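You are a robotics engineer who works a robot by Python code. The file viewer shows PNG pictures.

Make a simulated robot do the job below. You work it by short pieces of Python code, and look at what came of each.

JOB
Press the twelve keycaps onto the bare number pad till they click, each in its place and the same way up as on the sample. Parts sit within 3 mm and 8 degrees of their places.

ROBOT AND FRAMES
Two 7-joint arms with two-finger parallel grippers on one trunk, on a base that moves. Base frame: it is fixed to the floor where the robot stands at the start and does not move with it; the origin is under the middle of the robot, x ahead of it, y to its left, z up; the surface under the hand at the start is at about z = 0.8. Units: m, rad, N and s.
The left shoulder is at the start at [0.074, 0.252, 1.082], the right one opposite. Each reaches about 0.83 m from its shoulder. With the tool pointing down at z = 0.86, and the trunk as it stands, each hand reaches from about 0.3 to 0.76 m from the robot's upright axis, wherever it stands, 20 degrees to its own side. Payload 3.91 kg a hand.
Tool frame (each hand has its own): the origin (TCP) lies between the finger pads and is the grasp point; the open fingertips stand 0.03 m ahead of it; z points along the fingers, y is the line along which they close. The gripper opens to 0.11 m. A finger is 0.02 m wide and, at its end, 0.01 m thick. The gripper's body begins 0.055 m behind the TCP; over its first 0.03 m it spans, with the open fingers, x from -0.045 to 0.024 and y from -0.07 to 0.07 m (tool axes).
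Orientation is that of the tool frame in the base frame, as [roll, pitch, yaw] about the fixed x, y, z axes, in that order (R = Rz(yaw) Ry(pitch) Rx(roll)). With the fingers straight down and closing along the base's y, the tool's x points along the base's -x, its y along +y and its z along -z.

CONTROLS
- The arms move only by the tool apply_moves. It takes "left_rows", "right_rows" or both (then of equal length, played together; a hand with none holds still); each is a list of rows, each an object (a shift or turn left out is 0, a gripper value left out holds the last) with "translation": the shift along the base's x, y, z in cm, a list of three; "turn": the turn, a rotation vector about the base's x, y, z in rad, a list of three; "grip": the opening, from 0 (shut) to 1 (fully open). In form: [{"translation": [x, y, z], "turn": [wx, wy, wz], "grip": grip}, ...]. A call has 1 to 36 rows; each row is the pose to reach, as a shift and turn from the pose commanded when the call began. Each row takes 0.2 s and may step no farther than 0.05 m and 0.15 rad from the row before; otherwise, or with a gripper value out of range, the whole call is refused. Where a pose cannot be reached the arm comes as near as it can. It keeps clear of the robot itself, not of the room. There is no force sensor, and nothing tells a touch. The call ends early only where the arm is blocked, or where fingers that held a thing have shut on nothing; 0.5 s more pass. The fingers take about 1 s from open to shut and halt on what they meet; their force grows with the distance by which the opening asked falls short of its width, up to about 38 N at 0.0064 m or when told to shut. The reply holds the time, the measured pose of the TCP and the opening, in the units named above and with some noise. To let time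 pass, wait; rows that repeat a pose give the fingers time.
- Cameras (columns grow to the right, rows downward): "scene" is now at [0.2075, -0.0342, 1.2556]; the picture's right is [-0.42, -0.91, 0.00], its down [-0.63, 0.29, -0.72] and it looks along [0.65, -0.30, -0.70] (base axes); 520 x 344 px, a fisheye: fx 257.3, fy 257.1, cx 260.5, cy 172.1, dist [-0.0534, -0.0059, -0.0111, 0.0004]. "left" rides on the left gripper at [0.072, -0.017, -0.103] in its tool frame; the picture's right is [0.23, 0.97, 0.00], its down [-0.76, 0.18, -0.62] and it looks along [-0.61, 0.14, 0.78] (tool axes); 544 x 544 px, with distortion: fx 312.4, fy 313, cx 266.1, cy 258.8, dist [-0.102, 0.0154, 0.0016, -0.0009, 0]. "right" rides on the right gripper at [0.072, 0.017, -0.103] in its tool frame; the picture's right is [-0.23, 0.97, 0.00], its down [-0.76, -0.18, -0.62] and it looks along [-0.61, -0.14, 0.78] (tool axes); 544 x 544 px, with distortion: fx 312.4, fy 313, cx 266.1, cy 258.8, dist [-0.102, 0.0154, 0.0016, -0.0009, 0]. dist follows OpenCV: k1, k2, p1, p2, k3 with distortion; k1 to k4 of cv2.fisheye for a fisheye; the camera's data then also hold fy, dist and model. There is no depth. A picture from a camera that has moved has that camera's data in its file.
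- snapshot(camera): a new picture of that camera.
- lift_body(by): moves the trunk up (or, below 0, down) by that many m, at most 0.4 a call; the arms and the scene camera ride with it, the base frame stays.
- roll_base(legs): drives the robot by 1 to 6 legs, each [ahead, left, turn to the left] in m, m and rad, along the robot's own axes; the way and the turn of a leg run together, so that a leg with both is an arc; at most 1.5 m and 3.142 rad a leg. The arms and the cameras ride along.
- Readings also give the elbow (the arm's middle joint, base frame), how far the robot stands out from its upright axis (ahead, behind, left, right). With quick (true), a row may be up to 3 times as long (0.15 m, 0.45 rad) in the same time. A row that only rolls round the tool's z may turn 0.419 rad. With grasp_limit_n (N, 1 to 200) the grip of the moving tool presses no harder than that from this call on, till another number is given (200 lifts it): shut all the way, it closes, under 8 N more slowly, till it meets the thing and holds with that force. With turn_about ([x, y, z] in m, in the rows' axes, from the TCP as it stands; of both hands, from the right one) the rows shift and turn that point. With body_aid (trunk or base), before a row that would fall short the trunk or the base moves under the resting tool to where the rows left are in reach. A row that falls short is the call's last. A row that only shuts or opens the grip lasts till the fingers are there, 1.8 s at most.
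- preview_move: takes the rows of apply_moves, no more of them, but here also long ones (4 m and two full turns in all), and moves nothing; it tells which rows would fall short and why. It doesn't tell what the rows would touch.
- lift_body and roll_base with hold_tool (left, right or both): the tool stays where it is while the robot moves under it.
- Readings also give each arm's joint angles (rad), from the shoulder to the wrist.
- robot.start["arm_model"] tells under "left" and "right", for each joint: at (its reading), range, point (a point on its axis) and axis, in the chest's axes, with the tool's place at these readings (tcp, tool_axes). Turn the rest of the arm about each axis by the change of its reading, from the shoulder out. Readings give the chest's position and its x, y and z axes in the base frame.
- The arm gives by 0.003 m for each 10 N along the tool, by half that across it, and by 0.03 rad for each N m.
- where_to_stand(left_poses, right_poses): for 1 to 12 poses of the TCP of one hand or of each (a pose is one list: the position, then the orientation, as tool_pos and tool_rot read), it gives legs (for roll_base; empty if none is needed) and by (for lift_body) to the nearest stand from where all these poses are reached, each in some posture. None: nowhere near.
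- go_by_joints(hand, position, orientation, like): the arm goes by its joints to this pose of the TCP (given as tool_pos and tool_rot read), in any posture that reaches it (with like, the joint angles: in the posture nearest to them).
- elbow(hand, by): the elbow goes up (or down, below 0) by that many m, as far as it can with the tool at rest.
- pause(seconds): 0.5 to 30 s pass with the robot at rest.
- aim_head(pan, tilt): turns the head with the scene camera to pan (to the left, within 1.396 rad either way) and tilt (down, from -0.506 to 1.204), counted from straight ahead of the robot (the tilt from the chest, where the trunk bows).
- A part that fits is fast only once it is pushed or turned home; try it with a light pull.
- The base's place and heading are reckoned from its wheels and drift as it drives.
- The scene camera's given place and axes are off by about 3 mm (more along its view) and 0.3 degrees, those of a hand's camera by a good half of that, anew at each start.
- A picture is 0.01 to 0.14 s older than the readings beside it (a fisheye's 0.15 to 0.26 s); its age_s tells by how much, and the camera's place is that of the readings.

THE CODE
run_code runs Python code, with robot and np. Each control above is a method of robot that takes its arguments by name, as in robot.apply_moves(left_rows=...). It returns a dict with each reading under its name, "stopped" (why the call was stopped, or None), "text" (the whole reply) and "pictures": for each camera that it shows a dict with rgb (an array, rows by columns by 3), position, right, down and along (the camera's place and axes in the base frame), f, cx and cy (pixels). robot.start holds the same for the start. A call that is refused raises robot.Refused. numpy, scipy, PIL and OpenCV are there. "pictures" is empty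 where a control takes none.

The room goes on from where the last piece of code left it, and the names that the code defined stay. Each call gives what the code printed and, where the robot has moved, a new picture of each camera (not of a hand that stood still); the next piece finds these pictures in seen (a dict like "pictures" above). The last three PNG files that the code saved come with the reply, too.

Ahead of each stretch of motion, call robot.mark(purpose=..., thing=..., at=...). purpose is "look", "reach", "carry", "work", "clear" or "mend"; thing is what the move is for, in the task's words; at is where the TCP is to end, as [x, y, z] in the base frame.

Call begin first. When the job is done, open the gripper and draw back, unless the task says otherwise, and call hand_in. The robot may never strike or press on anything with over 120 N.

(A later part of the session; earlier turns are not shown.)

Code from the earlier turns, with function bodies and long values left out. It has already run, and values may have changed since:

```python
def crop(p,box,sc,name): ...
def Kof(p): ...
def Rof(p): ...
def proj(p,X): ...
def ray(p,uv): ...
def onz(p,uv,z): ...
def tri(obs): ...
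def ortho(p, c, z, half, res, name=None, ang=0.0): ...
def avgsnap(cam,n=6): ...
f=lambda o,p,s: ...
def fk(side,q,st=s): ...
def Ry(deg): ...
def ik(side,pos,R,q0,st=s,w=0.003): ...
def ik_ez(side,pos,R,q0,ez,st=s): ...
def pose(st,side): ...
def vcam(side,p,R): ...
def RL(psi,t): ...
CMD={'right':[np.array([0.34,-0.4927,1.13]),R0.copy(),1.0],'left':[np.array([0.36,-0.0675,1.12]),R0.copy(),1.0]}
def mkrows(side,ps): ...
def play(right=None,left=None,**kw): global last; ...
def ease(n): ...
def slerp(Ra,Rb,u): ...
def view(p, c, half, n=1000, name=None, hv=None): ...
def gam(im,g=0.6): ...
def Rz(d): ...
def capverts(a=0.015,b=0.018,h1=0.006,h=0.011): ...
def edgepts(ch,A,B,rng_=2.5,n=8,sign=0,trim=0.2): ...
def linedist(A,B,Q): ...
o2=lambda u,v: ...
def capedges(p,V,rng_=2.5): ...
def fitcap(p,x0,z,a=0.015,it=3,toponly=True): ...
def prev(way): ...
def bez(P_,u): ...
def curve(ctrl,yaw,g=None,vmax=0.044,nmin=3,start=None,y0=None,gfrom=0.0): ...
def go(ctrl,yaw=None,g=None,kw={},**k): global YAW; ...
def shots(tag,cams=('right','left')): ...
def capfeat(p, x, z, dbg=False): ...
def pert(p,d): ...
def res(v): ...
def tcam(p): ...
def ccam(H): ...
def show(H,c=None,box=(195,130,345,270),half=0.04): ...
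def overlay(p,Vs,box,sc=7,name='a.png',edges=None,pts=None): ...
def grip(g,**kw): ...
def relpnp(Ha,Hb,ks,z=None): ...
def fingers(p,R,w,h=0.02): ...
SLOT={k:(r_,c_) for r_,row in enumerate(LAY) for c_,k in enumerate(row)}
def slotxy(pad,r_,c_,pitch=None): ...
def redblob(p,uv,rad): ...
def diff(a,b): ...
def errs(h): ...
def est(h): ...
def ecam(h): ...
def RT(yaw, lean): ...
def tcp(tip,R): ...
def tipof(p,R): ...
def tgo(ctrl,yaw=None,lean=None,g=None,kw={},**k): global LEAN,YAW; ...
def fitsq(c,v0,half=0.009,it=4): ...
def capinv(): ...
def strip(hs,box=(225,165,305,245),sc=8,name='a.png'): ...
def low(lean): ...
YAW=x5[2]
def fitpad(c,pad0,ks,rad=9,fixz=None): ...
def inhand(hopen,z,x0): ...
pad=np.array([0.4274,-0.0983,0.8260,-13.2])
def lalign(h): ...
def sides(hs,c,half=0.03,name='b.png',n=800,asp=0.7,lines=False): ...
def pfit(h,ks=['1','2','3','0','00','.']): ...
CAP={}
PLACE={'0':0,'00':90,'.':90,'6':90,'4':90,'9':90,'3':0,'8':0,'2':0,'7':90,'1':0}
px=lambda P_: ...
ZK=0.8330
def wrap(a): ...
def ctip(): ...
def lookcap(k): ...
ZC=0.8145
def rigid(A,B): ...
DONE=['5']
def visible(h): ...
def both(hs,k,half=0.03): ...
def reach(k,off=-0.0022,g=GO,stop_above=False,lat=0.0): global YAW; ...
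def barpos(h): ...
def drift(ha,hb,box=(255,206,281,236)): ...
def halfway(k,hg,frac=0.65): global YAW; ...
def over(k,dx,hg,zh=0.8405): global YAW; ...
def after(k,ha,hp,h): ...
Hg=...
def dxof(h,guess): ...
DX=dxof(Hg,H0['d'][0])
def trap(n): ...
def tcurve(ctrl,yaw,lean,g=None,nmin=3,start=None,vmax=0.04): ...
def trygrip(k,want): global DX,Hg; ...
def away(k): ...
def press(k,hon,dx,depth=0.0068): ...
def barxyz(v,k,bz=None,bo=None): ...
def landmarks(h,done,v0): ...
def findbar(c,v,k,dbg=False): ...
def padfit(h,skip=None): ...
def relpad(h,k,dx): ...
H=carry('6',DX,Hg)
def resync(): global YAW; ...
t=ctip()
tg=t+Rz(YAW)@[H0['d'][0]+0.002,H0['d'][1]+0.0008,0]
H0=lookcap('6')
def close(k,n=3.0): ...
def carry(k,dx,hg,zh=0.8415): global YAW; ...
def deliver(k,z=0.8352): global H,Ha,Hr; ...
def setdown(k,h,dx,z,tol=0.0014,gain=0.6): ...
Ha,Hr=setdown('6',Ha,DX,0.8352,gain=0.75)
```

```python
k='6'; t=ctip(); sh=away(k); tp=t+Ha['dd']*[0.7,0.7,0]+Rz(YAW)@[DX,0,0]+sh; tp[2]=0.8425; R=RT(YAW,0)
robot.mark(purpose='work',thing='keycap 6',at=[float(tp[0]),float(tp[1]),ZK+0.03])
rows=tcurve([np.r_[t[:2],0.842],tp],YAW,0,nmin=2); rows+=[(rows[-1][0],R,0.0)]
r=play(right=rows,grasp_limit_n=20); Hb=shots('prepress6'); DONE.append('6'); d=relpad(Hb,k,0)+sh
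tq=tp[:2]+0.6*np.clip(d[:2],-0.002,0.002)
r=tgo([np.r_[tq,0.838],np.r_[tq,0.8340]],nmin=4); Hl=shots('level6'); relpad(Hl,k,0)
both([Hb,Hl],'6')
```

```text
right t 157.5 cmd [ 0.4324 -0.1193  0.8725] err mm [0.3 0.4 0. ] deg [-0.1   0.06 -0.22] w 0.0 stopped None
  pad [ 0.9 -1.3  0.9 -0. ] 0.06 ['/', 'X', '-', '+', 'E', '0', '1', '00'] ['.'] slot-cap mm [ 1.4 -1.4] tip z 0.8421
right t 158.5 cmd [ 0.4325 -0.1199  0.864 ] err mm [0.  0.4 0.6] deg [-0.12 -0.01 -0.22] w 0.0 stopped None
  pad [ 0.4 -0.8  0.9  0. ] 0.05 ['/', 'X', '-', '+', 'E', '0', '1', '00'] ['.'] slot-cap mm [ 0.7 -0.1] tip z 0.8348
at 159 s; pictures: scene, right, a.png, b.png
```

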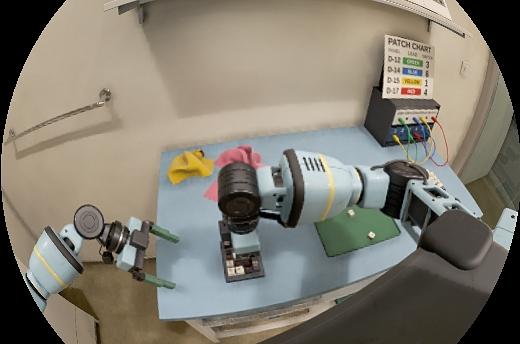

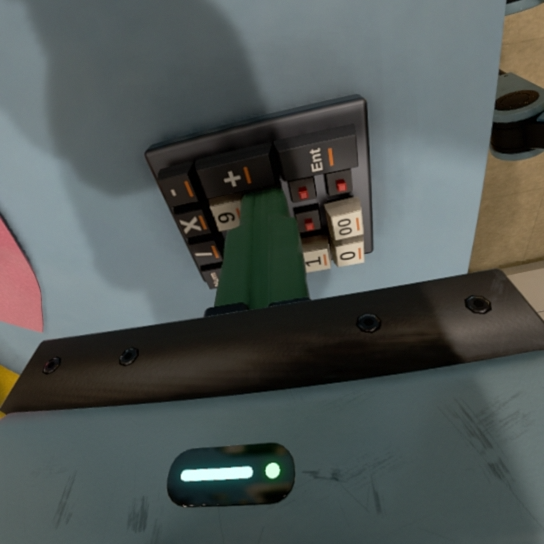

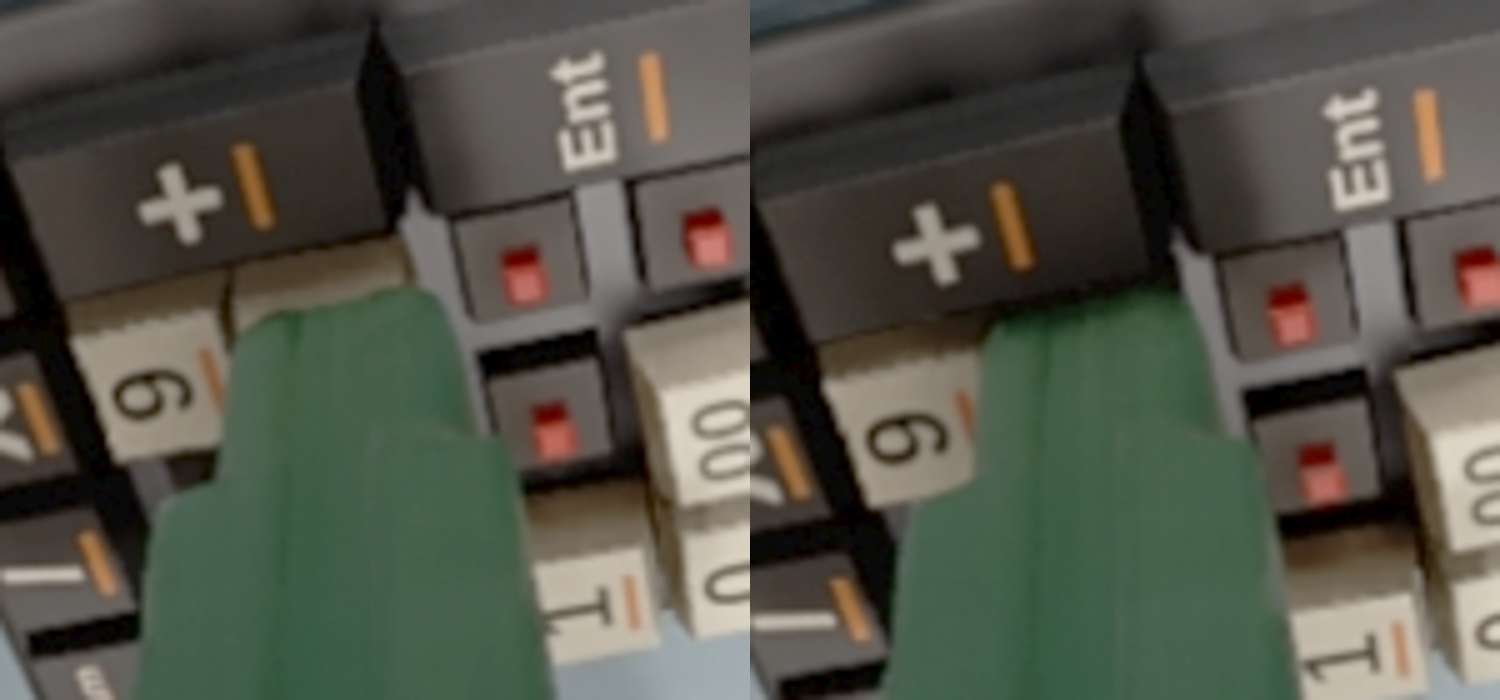

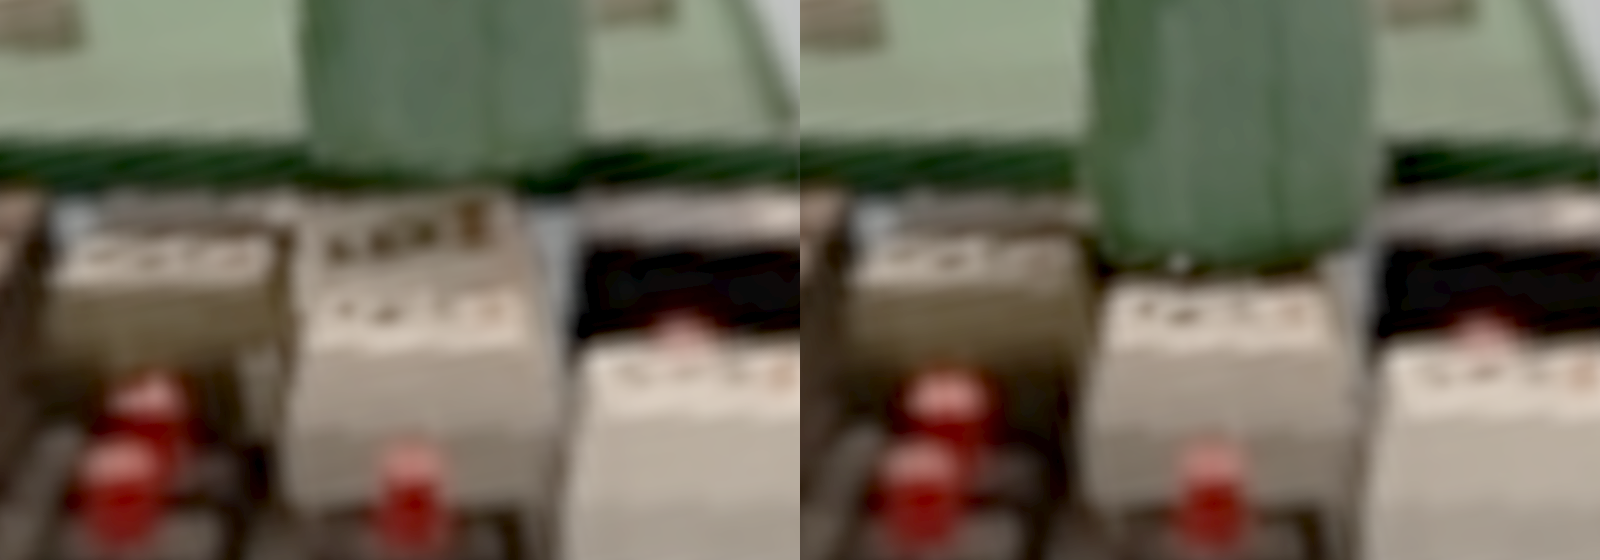

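```python
r=tgo([np.r_[tq,ZK-0.0068]],nmin=3); Hp=shots('press6'); relpad(Hp,'6',0)
ZF=0.8042
for k in ('2','3','.','4','7'): CAP[k][:2]+=[-0.0004,0.0003]
H0=reach('2',off=-0.0028)
after('6',Hb,Hp,H0)
trygrip('2',0.0025)
```

```text
right t 159.4 cmd [ 0.4325 -0.1199  0.8562] err mm [0.1 0.5 7.3] deg [-0.03 -0.14 -0.22] w 0.0 stopped None
  pad [ 0.5 -1.1  0.5  0. ] 0.07 ['/', 'X', '-', '+', 'E', '0', '1', '00'] ['.'] slot-cap mm [ 0.7 -0. ] tip z 0.8331
right t 163.7 cmd [ 0.4742 -0.3638  0.8342] err mm [-0.1 -0.9 -0.9] deg [-0.05 -0.17  0.11] w 0.0273 stopped None
err [ 0.55 -0.56 -0.63 -0.11 -0.07  0.05] cap [ 0.4754 -0.3657 -6.6798  0.015 ] 0.33 vs map [-1.6 -1.7] cap-tip (ahead,left,floor) mm [ 0.7 -1.3  0.6] q [1.227, 1.004, -1.082, 1.7, 1.189, -1.478, 0.724]
right t 164.9 cmd [ 0.4742 -0.3638  0.8342] err mm [ 0.1 -0.8 -0.9] deg [ 0.02 -0.17  0.11] w 0.0177 stopped None
[ 0.86 -0.7  -0.53 -0.04 -0.08  0.02]
 dx [1.  1.5]
at 165 s; pictures: scene, right, c.png, b.png, a.png
```

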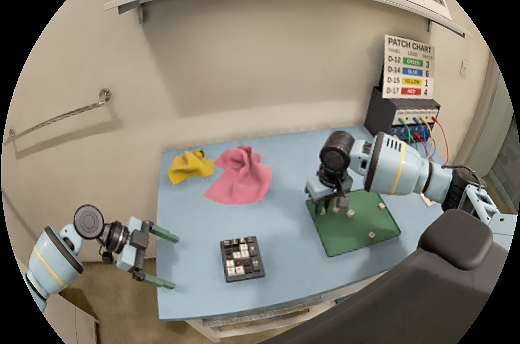

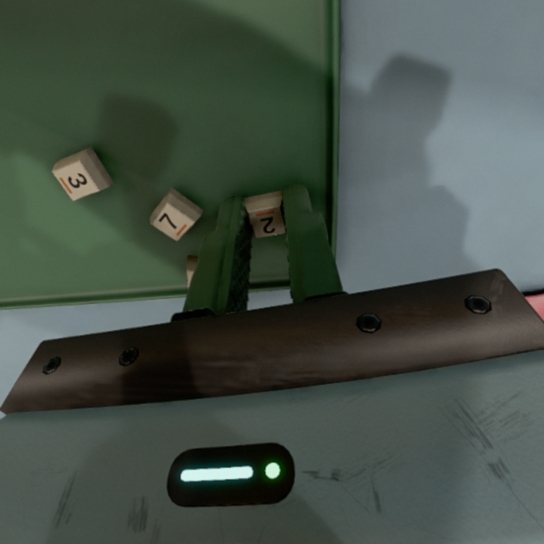

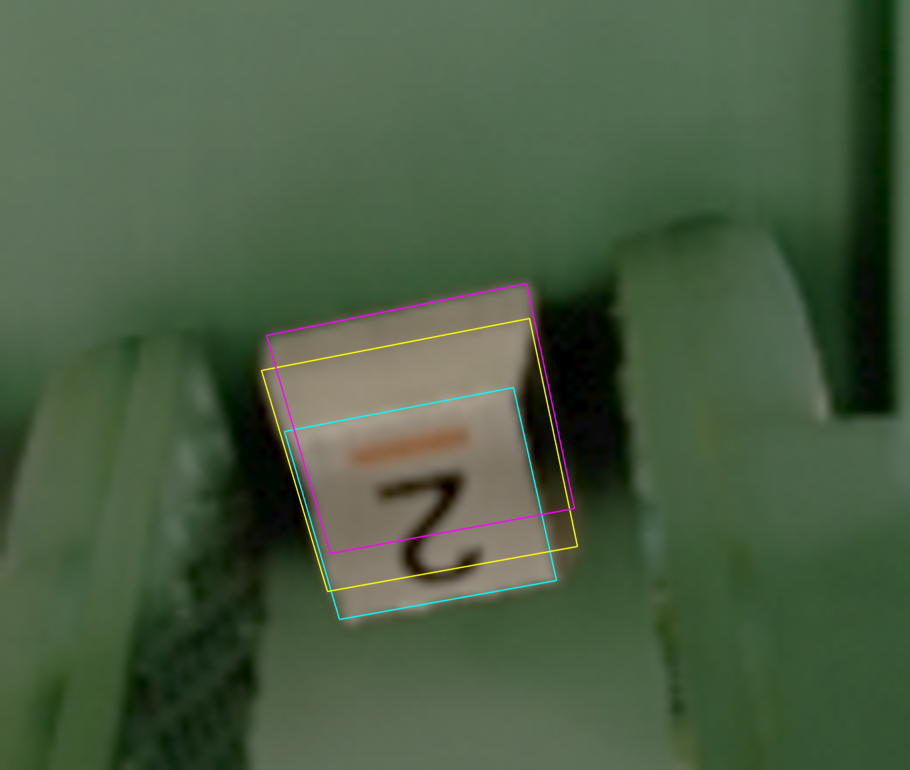

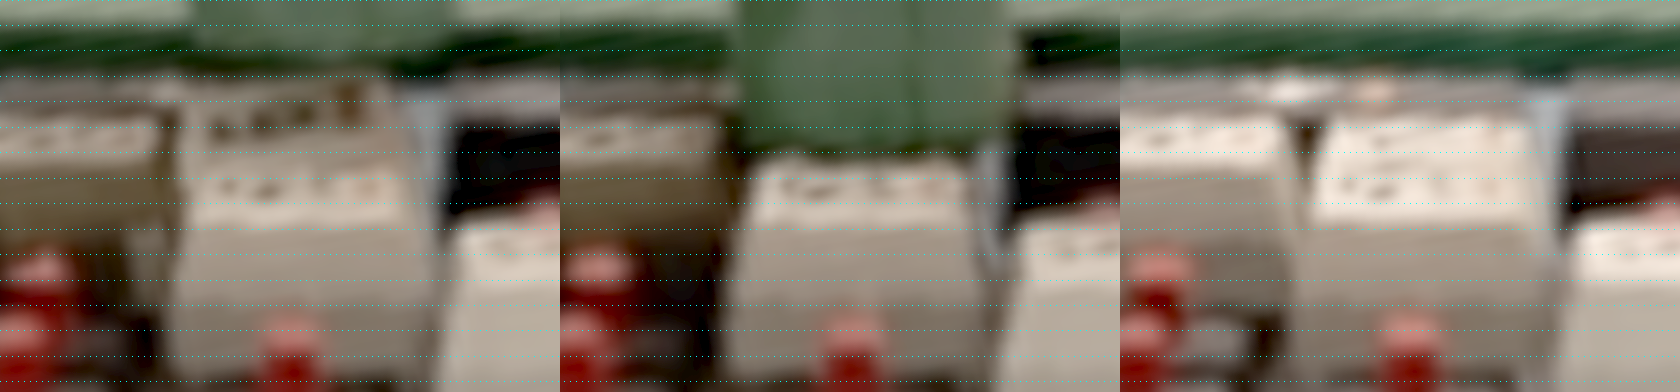

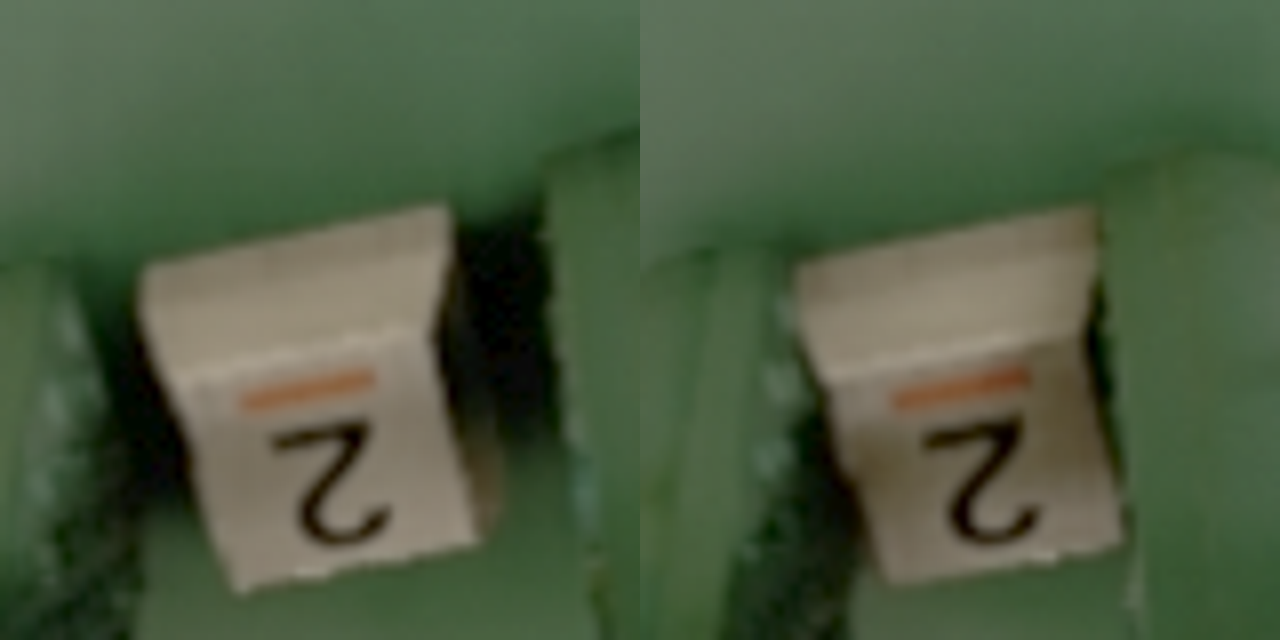

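```python
for k in ('3','7'):
    x,e=fitcap(ecam(Hg),CAP[k],ZC,it=5); print(k,x,e,CAP[k]); CAP[k]=(CAP[k]+x[:3])/2
deliver('2',0.8349)
```

```text
3 [ 0.4283 -0.4365 88.5427  0.0149] 0.24727601022779125 [ 0.4286 -0.4359 89.1714]
7 [   0.4619   -0.4065 -151.9813    0.0147] 0.34422953481095425 [   0.4622   -0.4056 -151.5103]
right t 168.3 cmd [ 0.4164 -0.0955  0.8715] err mm [ 0.2 -0.2 -0.4] deg [-0.09 -0.22  0.1 ] w 0.0178 stopped None
 drift (0.95, array([-0.01, -0.02]))
  pad [-0.5  0.5 -0.2  0. ] 0.15 ['X', 'E', '0', '00'] ['.'] slot-cap mm [-0.8 -0.6] tip z 0.8408
right t 169.2 cmd [ 0.416  -0.0959  0.8649] err mm [1.5 1.3 0.3] deg [-0.09 -0.22  0.1 ] w 0.0178 stopped None
  pad [ 0.7 -0.1  0.3 -0. ] 0.11 ['X', 'E', '0', '00'] ['.'] slot-cap mm [ 0.7 -0.7] tip z 0.8351
right t 169.8 cmd [ 0.416  -0.0959  0.8649] err mm [1.4 1.3 0.2] deg [-0.09 -0.22  0.1 ] w 0.0228 stopped None
at 170 s; pictures: scene, right, a.png, b.png
```

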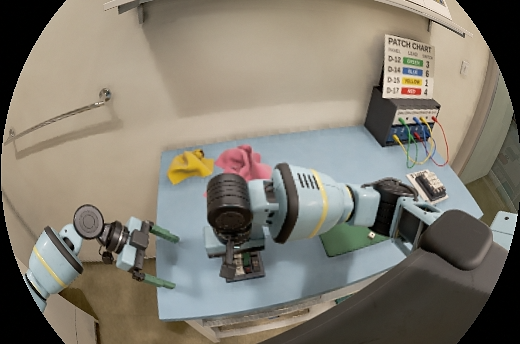

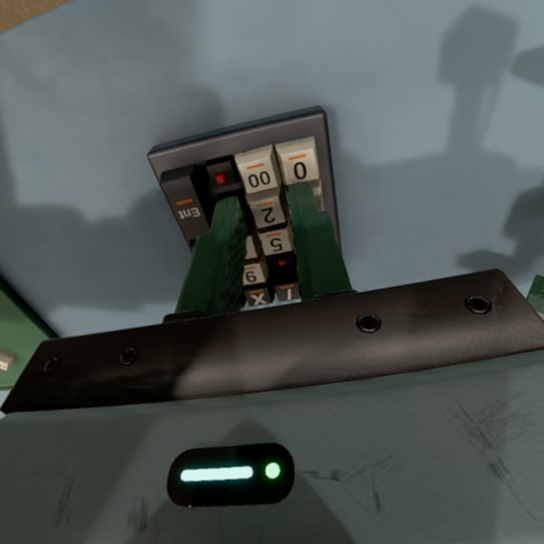

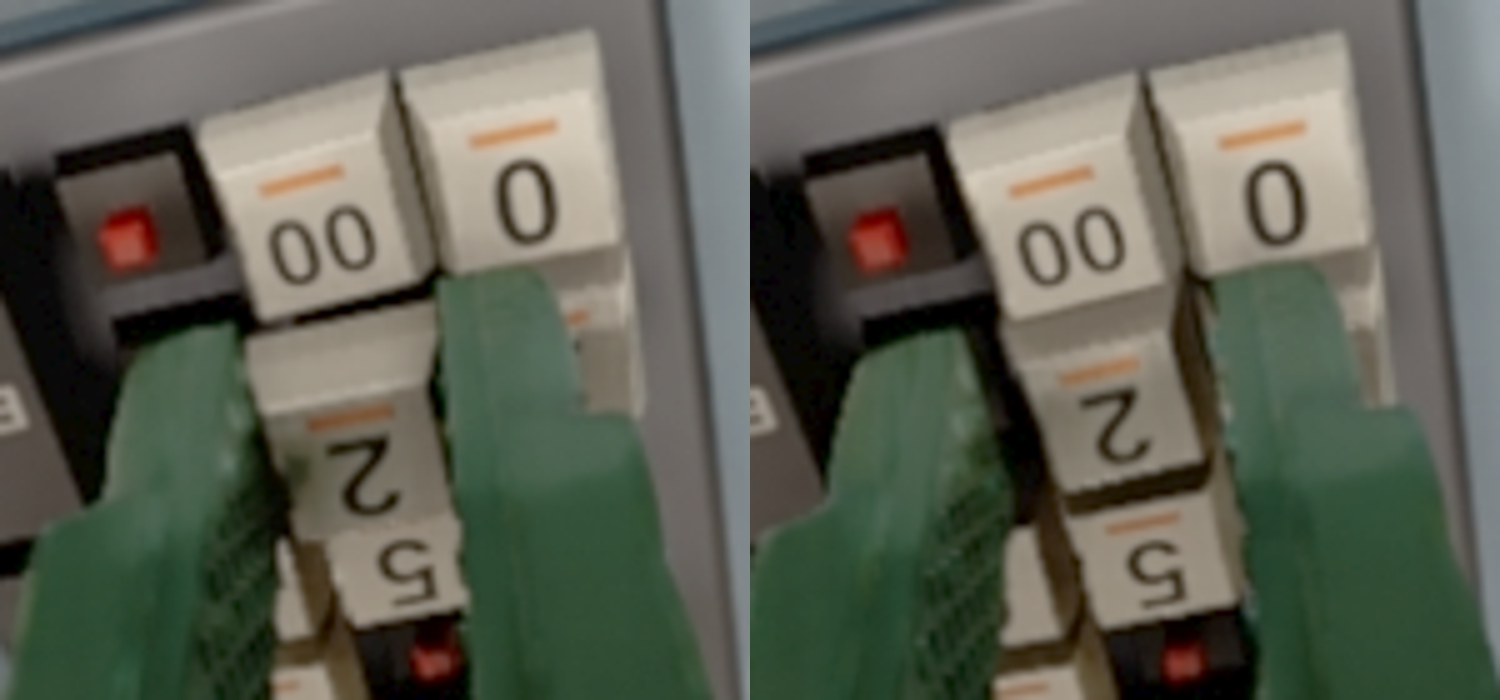

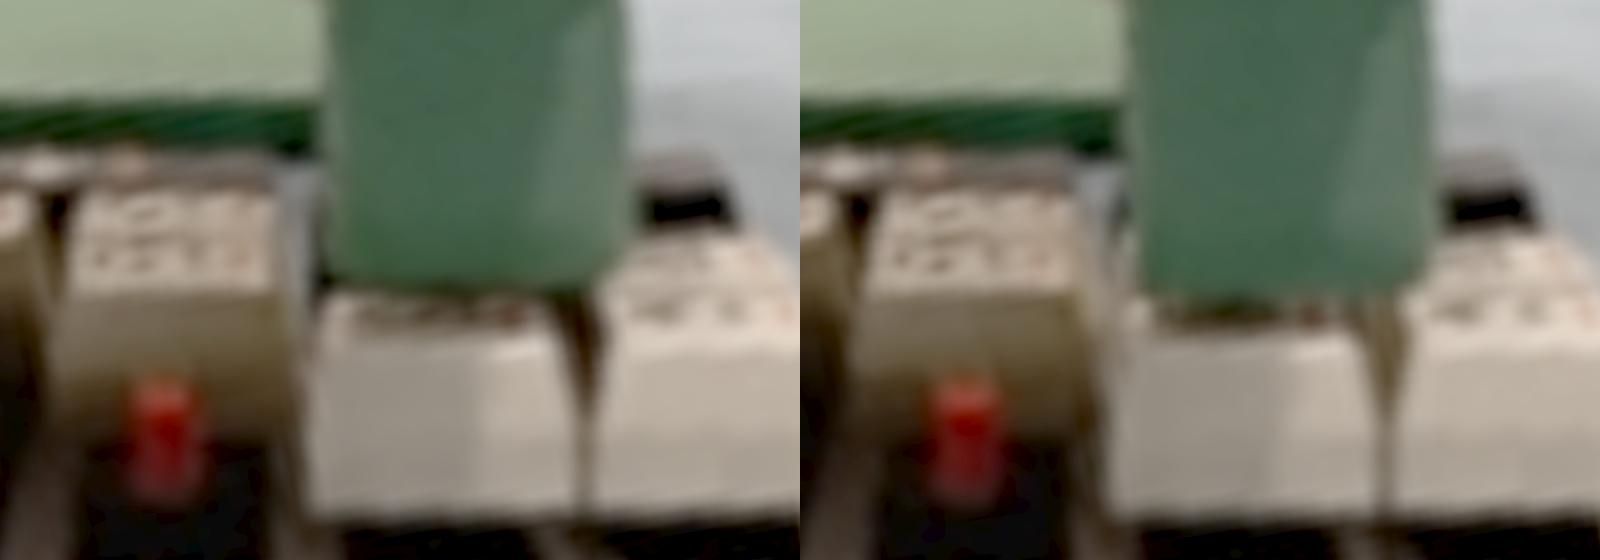

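```python
Hb,Hp=press('2',Ha,DX)
H0=reach('3',off=-0.0032)
after('2',Hb,Hp,H0)
trygrip('3',0.0025)
```

```text
right t 171.6 cmd [ 0.4174 -0.0979  0.87  ] err mm [-0.9  1.2 -0.7] deg [-0.09 -0.22  0.1 ] w 0.0001 stopped None
  pad [0.2 0.6 0.3 0. ] 0.08 ['N', '+', 'E', '0', '1', '00'] ['.'] slot-cap mm [1.1 1. ] tip z 0.8396
 aim shift [-0.3 -1.2  0. ]
right t 172.8 cmd [ 0.418  -0.0979  0.8562] err mm [-0.8  0.1  7.2] deg [-0.05 -0.34  0.1 ] w 0.0001 stopped None
  pad [ 0.5 -0.3  0.   0. ] 0.06 ['N', '+', 'E', '0', '1', '00'] ['.'] slot-cap mm [0.4 1.3] tip z 0.8327
right t 177.8 cmd [ 0.4283 -0.4394  0.8342] err mm [-0.   0.5 -0.9] deg [ 0.12  0.2  -0.07] w 0.0269 stopped None
err [-0.43  0.85 -0.39  0.09  0.19 -0.06] cap [ 0.4286 -0.4362 87.4114  0.0146] 0.37 vs map [ 0.2 -0. ] cap-tip (ahead,left,floor) mm [ 2.3 -0.7  0.4] q [1.253, 1.248, -1.215, 1.766, 1.306, -1.316, -1.037]
right t 179.0 cmd [ 0.4283 -0.4394  0.8342] err mm [-0.2  0.2 -1. ] deg [ 0.12  0.2  -0.07] w 0.0175 stopped None
[-0.45  0.31 -0.14  0.07  0.15 -0.09]
 dx [2.7 3. ]
at 179 s; pictures: scene, right, c.png, b.png, a.png
```

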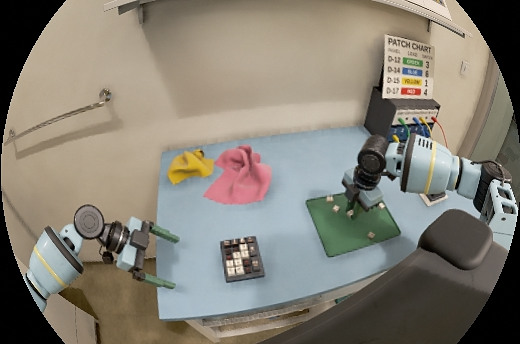

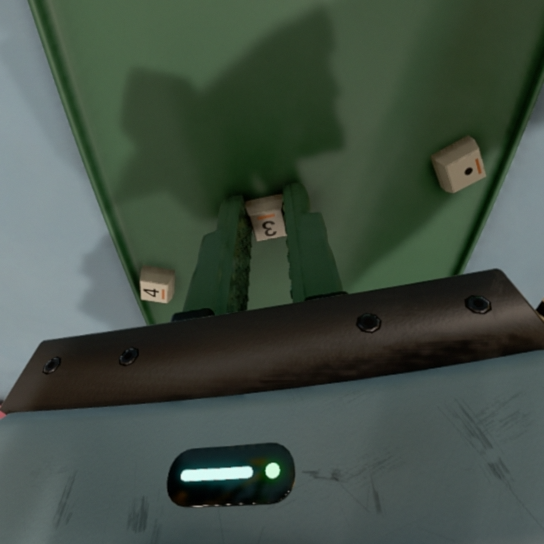

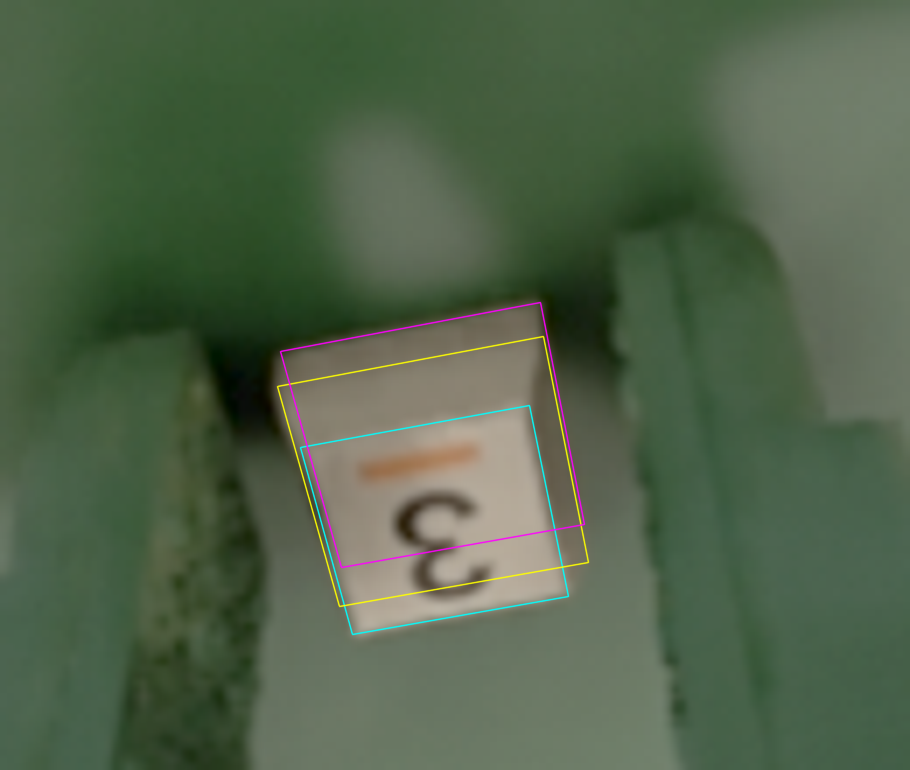

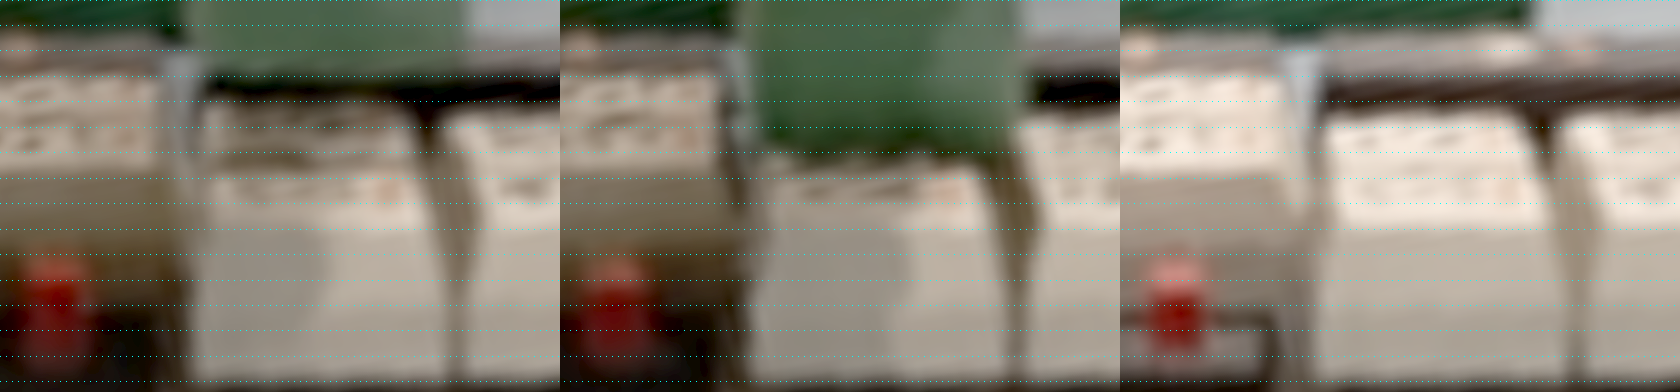

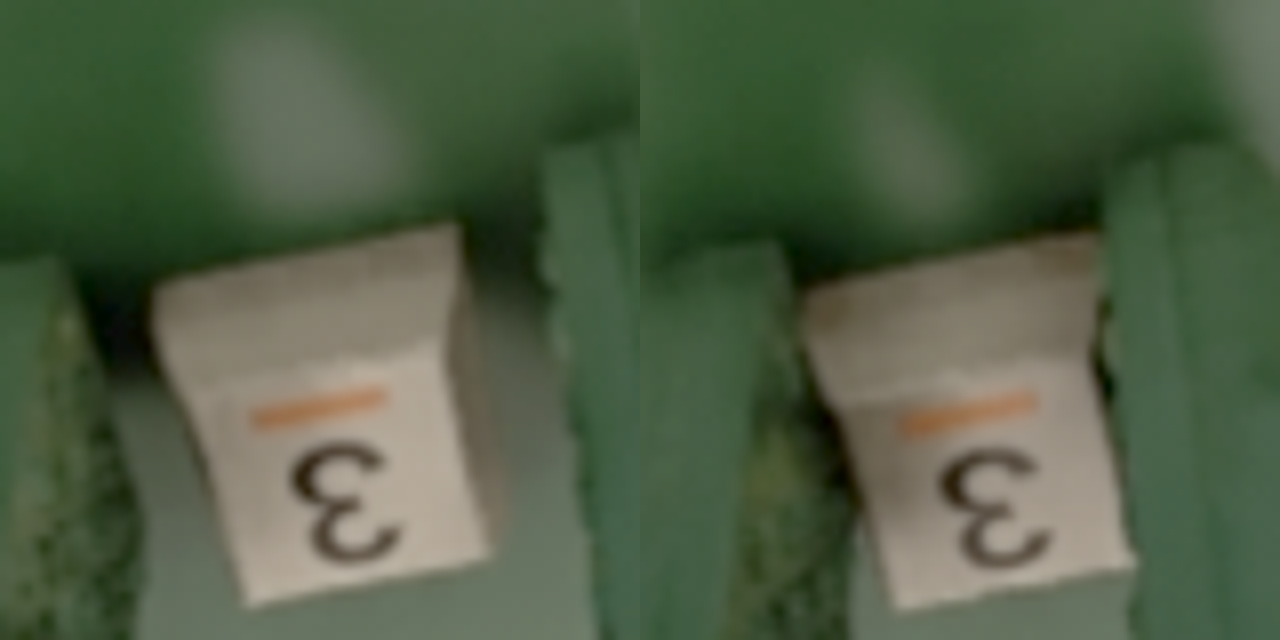

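```python
for k in ('.','4'):
    x,e=fitcap(ecam(Hg),CAP[k],ZC,it=5); print(k,x,e,CAP[k]); CAP[k]=(CAP[k]+x[:3])/2
DX+=0.0003
deliver('3',0.8349)
```

```text
. [ 0.3387 -0.4423 20.1491  0.015 ] 0.2507243719811182 [ 0.3384 -0.4423 20.4077]
4 [  0.5008  -0.4098 -26.9774   0.0148] 0.16309372857884735 [  0.4994  -0.4098 -26.1685]
right t 183.3 cmd [ 0.4102 -0.1136  0.8715] err mm [ 2.3 -2.9 -1. ] deg [ 0.23 -0.17 -0.01] w 0.0175 stopped None
 drift (0.9, array([ 0.38, -0.33]))
  pad [ 1.2 -0.8  0.1 -0.1] 0.09 ['N', '-', 'E', '0', '1', '00'] ['7', '4', '.'] slot-cap mm [-0.   1.1] tip z 0.8407
right t 184.2 cmd [ 0.4102 -0.113   0.8649] err mm [ 2.1 -1.6 -1.1] deg [ 0.23 -0.17  0.1 ] w 0.0175 stopped None
  pad [ 0.7 -0.4  0.1  0. ] 0.08 ['N', '-', 'E', '0', '1', '00', '9'] ['7', '4', '.'] slot-cap mm [ 0.1 -0.2] tip z 0.834
right t 184.8 cmd [ 0.4102 -0.113   0.8649] err mm [ 2.1 -1.6 -1. ] deg [ 0.23 -0.17  0.1 ] w 0.0226 stopped None
at 185 s; pictures: scene, right, a.png, b.png
```

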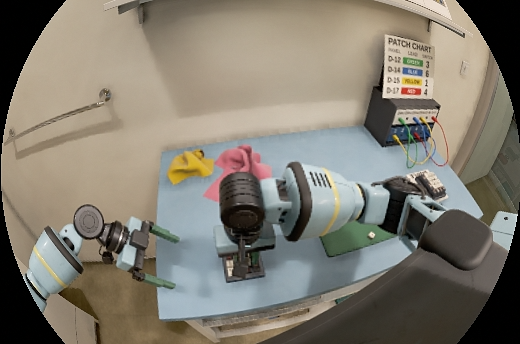

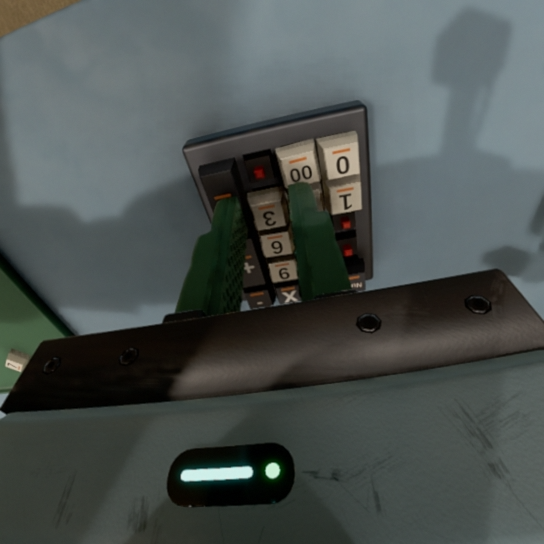

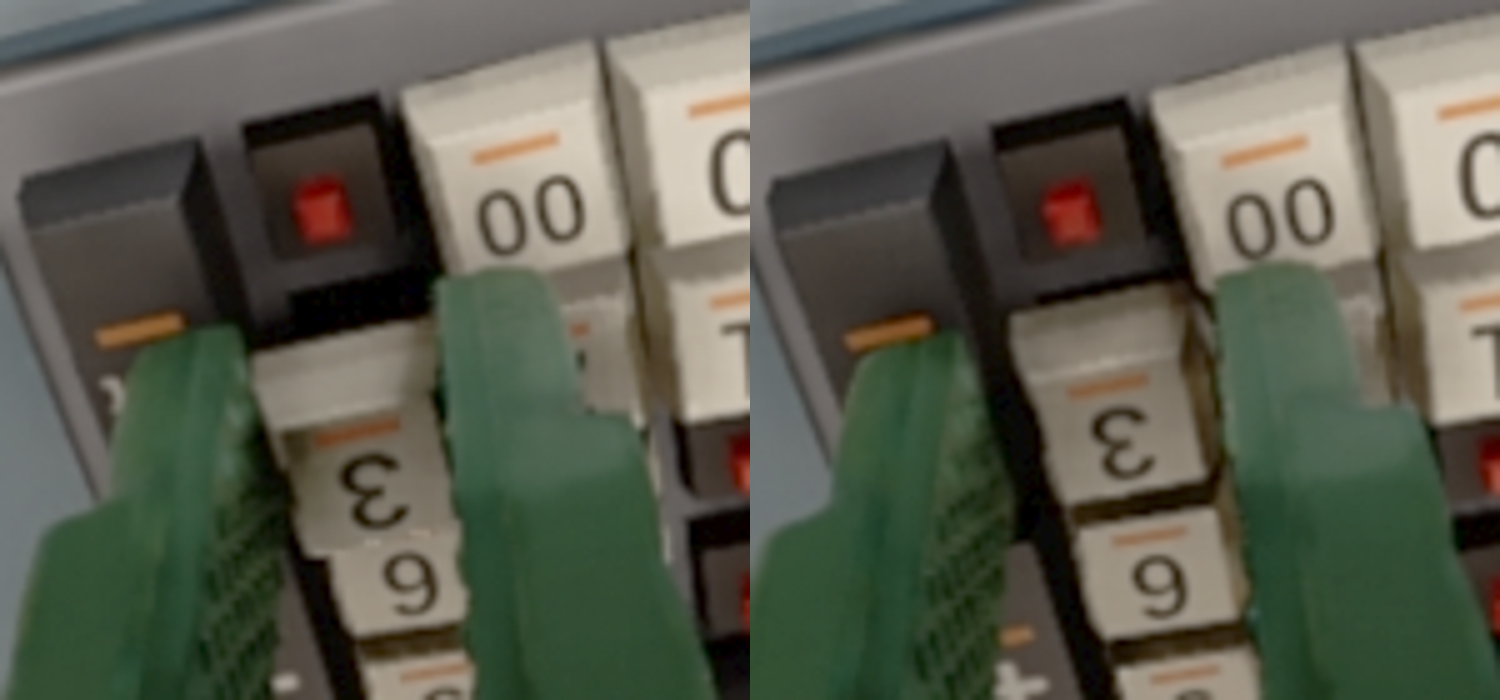

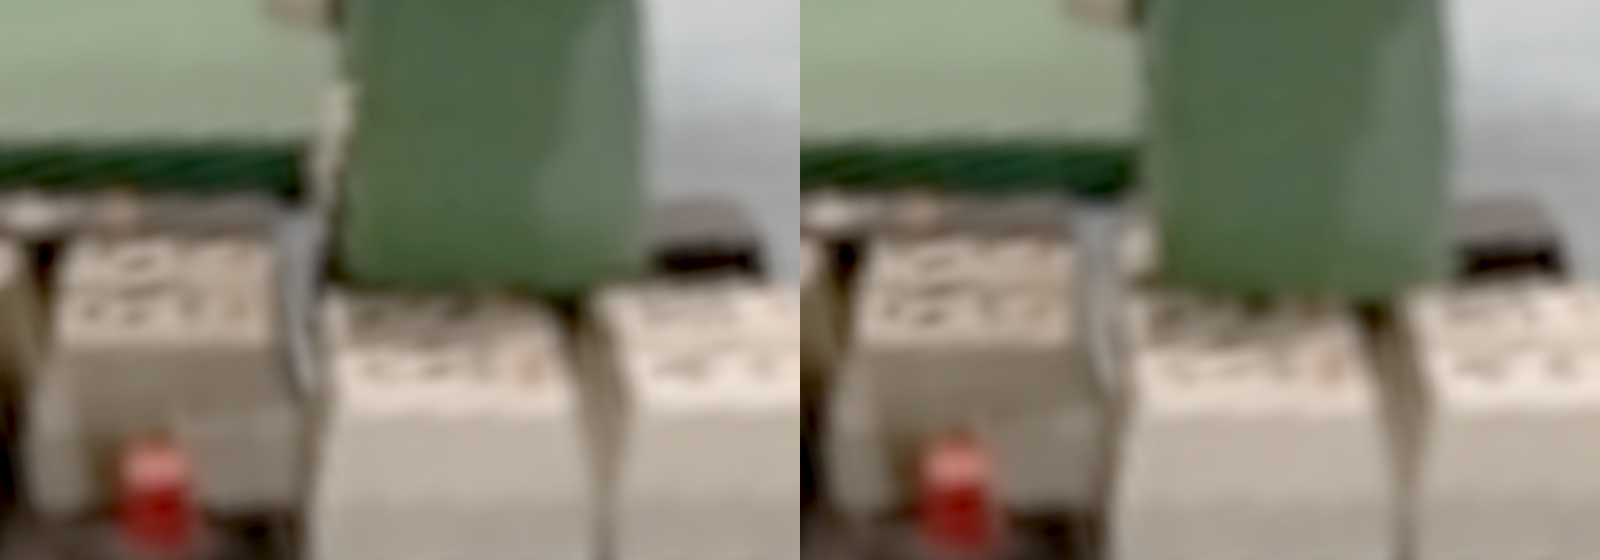

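```python
Hb,Hp=press('3',Ha,DX)
H0=reach('.',off=-0.0028)
after('3',Hb,Hp,H0)
trygrip('.',0.0025)
```

```text
right t 186.6 cmd [ 0.4122 -0.1136  0.87  ] err mm [-0.9 -0.2  0.6] deg [ 0.23 -0.17  0.1 ] w 0.0001 stopped None
  pad [-0.1 -0.2  0.5  0.1] 0.09 ['N', '/', 'E', '5', '0', '1', '00', '2'] ['7', '4', '.'] slot-cap mm [ 1.8 -1. ] tip z 0.8399
 aim shift [-1.2  0.3  0. ]
right t 187.6 cmd [ 0.4126 -0.1141  0.8562] err mm [ 0.1 -0.5  7.5] deg [ 0.2  -0.28 -0.01] w 0.0001 stopped None
  pad [ 0.5 -0.2  0.2  0.1] 0.1 ['N', '/', 'E', '5', '0', '1', '00', '2'] ['7', '4', '.'] slot-cap mm [ 1.7 -0. ] tip z 0.8328
right t 192.2 cmd [ 0.3359 -0.4433  0.8342] err mm [ 0.7 -0.6  4.7] deg [ 0.04  0.32 -0.25] w 0.027 stopped None
err [-0.22 -0.65  4.91  0.12  0.29 -0.18] cap [ 0.3391 -0.4426 20.2187  0.0152] 0.17 vs map [ 0.6 -0.3] cap-tip (ahead,left,floor) mm [ 3.8 -0.1 -4.9] q [1.023, 1.499, -1.129, 2.066, 1.283, -1.185, 0.257]
not closed
at 192 s; pictures: scene, right, c.png, b.png
```

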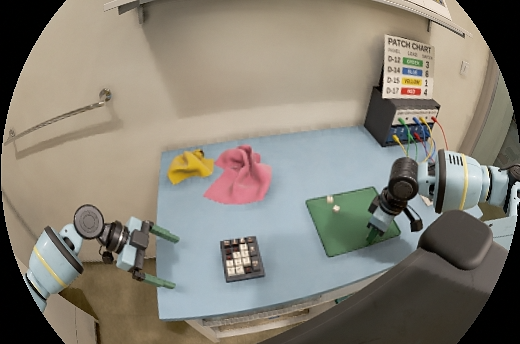

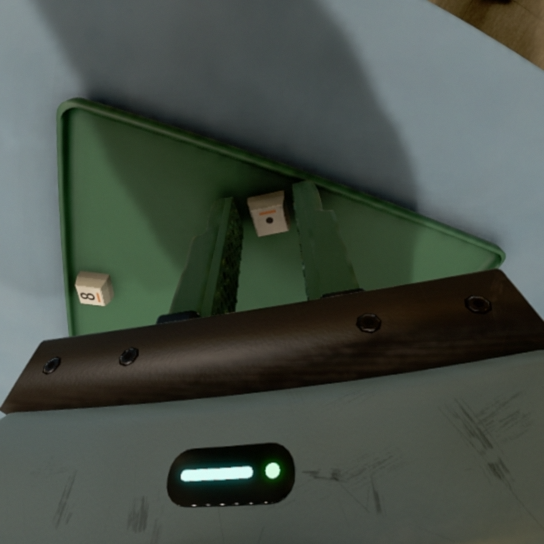

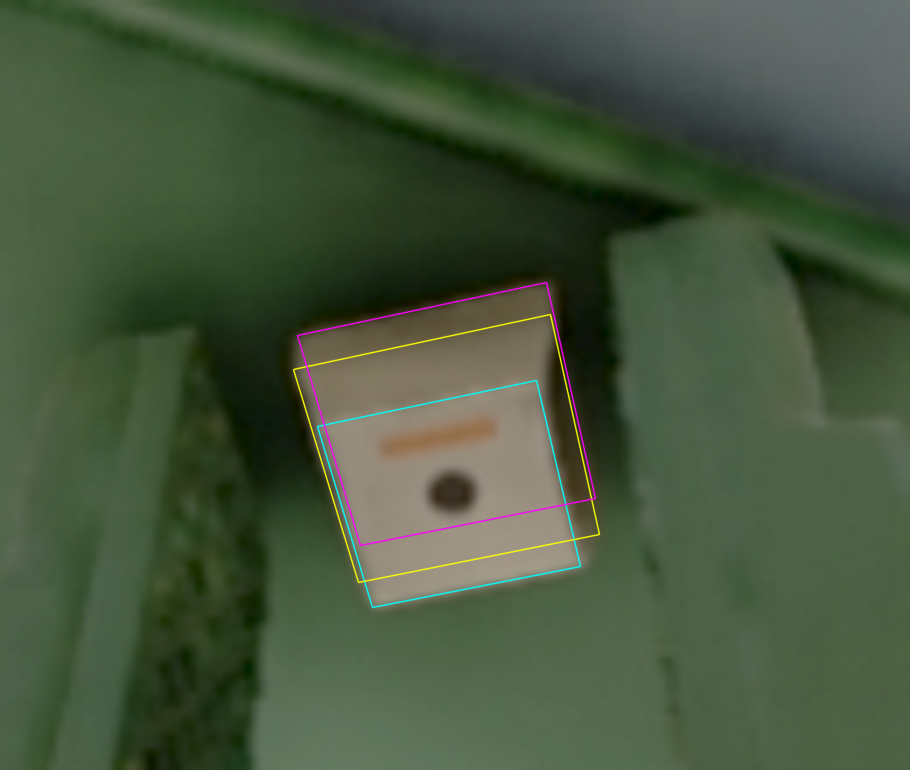

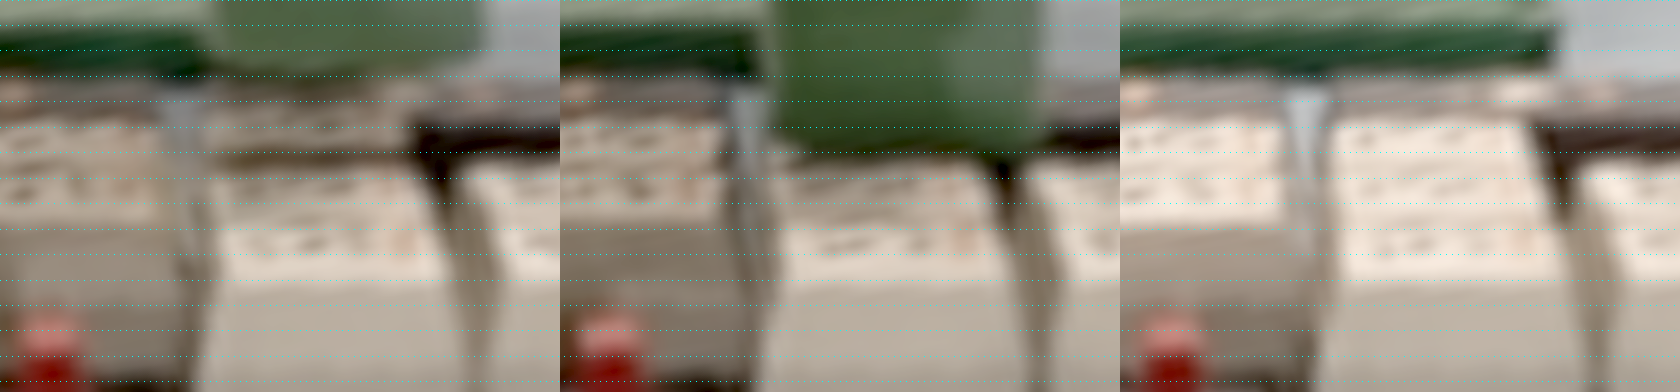

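```python
t=ctip(); tg=t+Rz(YAW)@[0.0058,-0.0005,0]
robot.mark(purpose='mend',thing='keycap .',at=[float(v) for v in tg+[0,0,0.03]])
R=RT(YAW,0)
r=play(right=[(tcp(p,R),R,None) for p in (t+[0,0,0.005],t+[0,0,0.008],(t+tg)/2+[0,0,0.009],tg+[0,0,0.008],tg+[0,0,0.005],tg+[0,0,0.0015],tg)])
H0=lookcap('.'); trygrip('.',-0.002)
```

```text
right t 193.7 cmd [ 0.3416 -0.4417  0.8342] err mm [1.6 0.2 0.9] deg [-0.03  0.17 -0.25] w 0.0267 stopped None
err [ 0.55  0.05  0.82  0.05  0.13 -0.19] cap [ 0.3391 -0.442  20.0053  0.0152] 0.12 vs map [0.5 0.4] cap-tip (ahead,left,floor) mm [-2.9  0.8 -0.8] q [1.023, 1.477, -1.124, 2.049, 1.271, -1.192, 0.26]
right t 194.9 cmd [ 0.3416 -0.4417  0.8342] err mm [ 0.9 -0.5 -0.9] deg [ 0.11 -0.02 -0.25] w 0.0174 stopped None
[ 0.1  -0.09  0.06  0.07  0.06 -0.19]
 dx [-3.  -2.6]
at 195 s; pictures: scene, right, c.png, a.png
```

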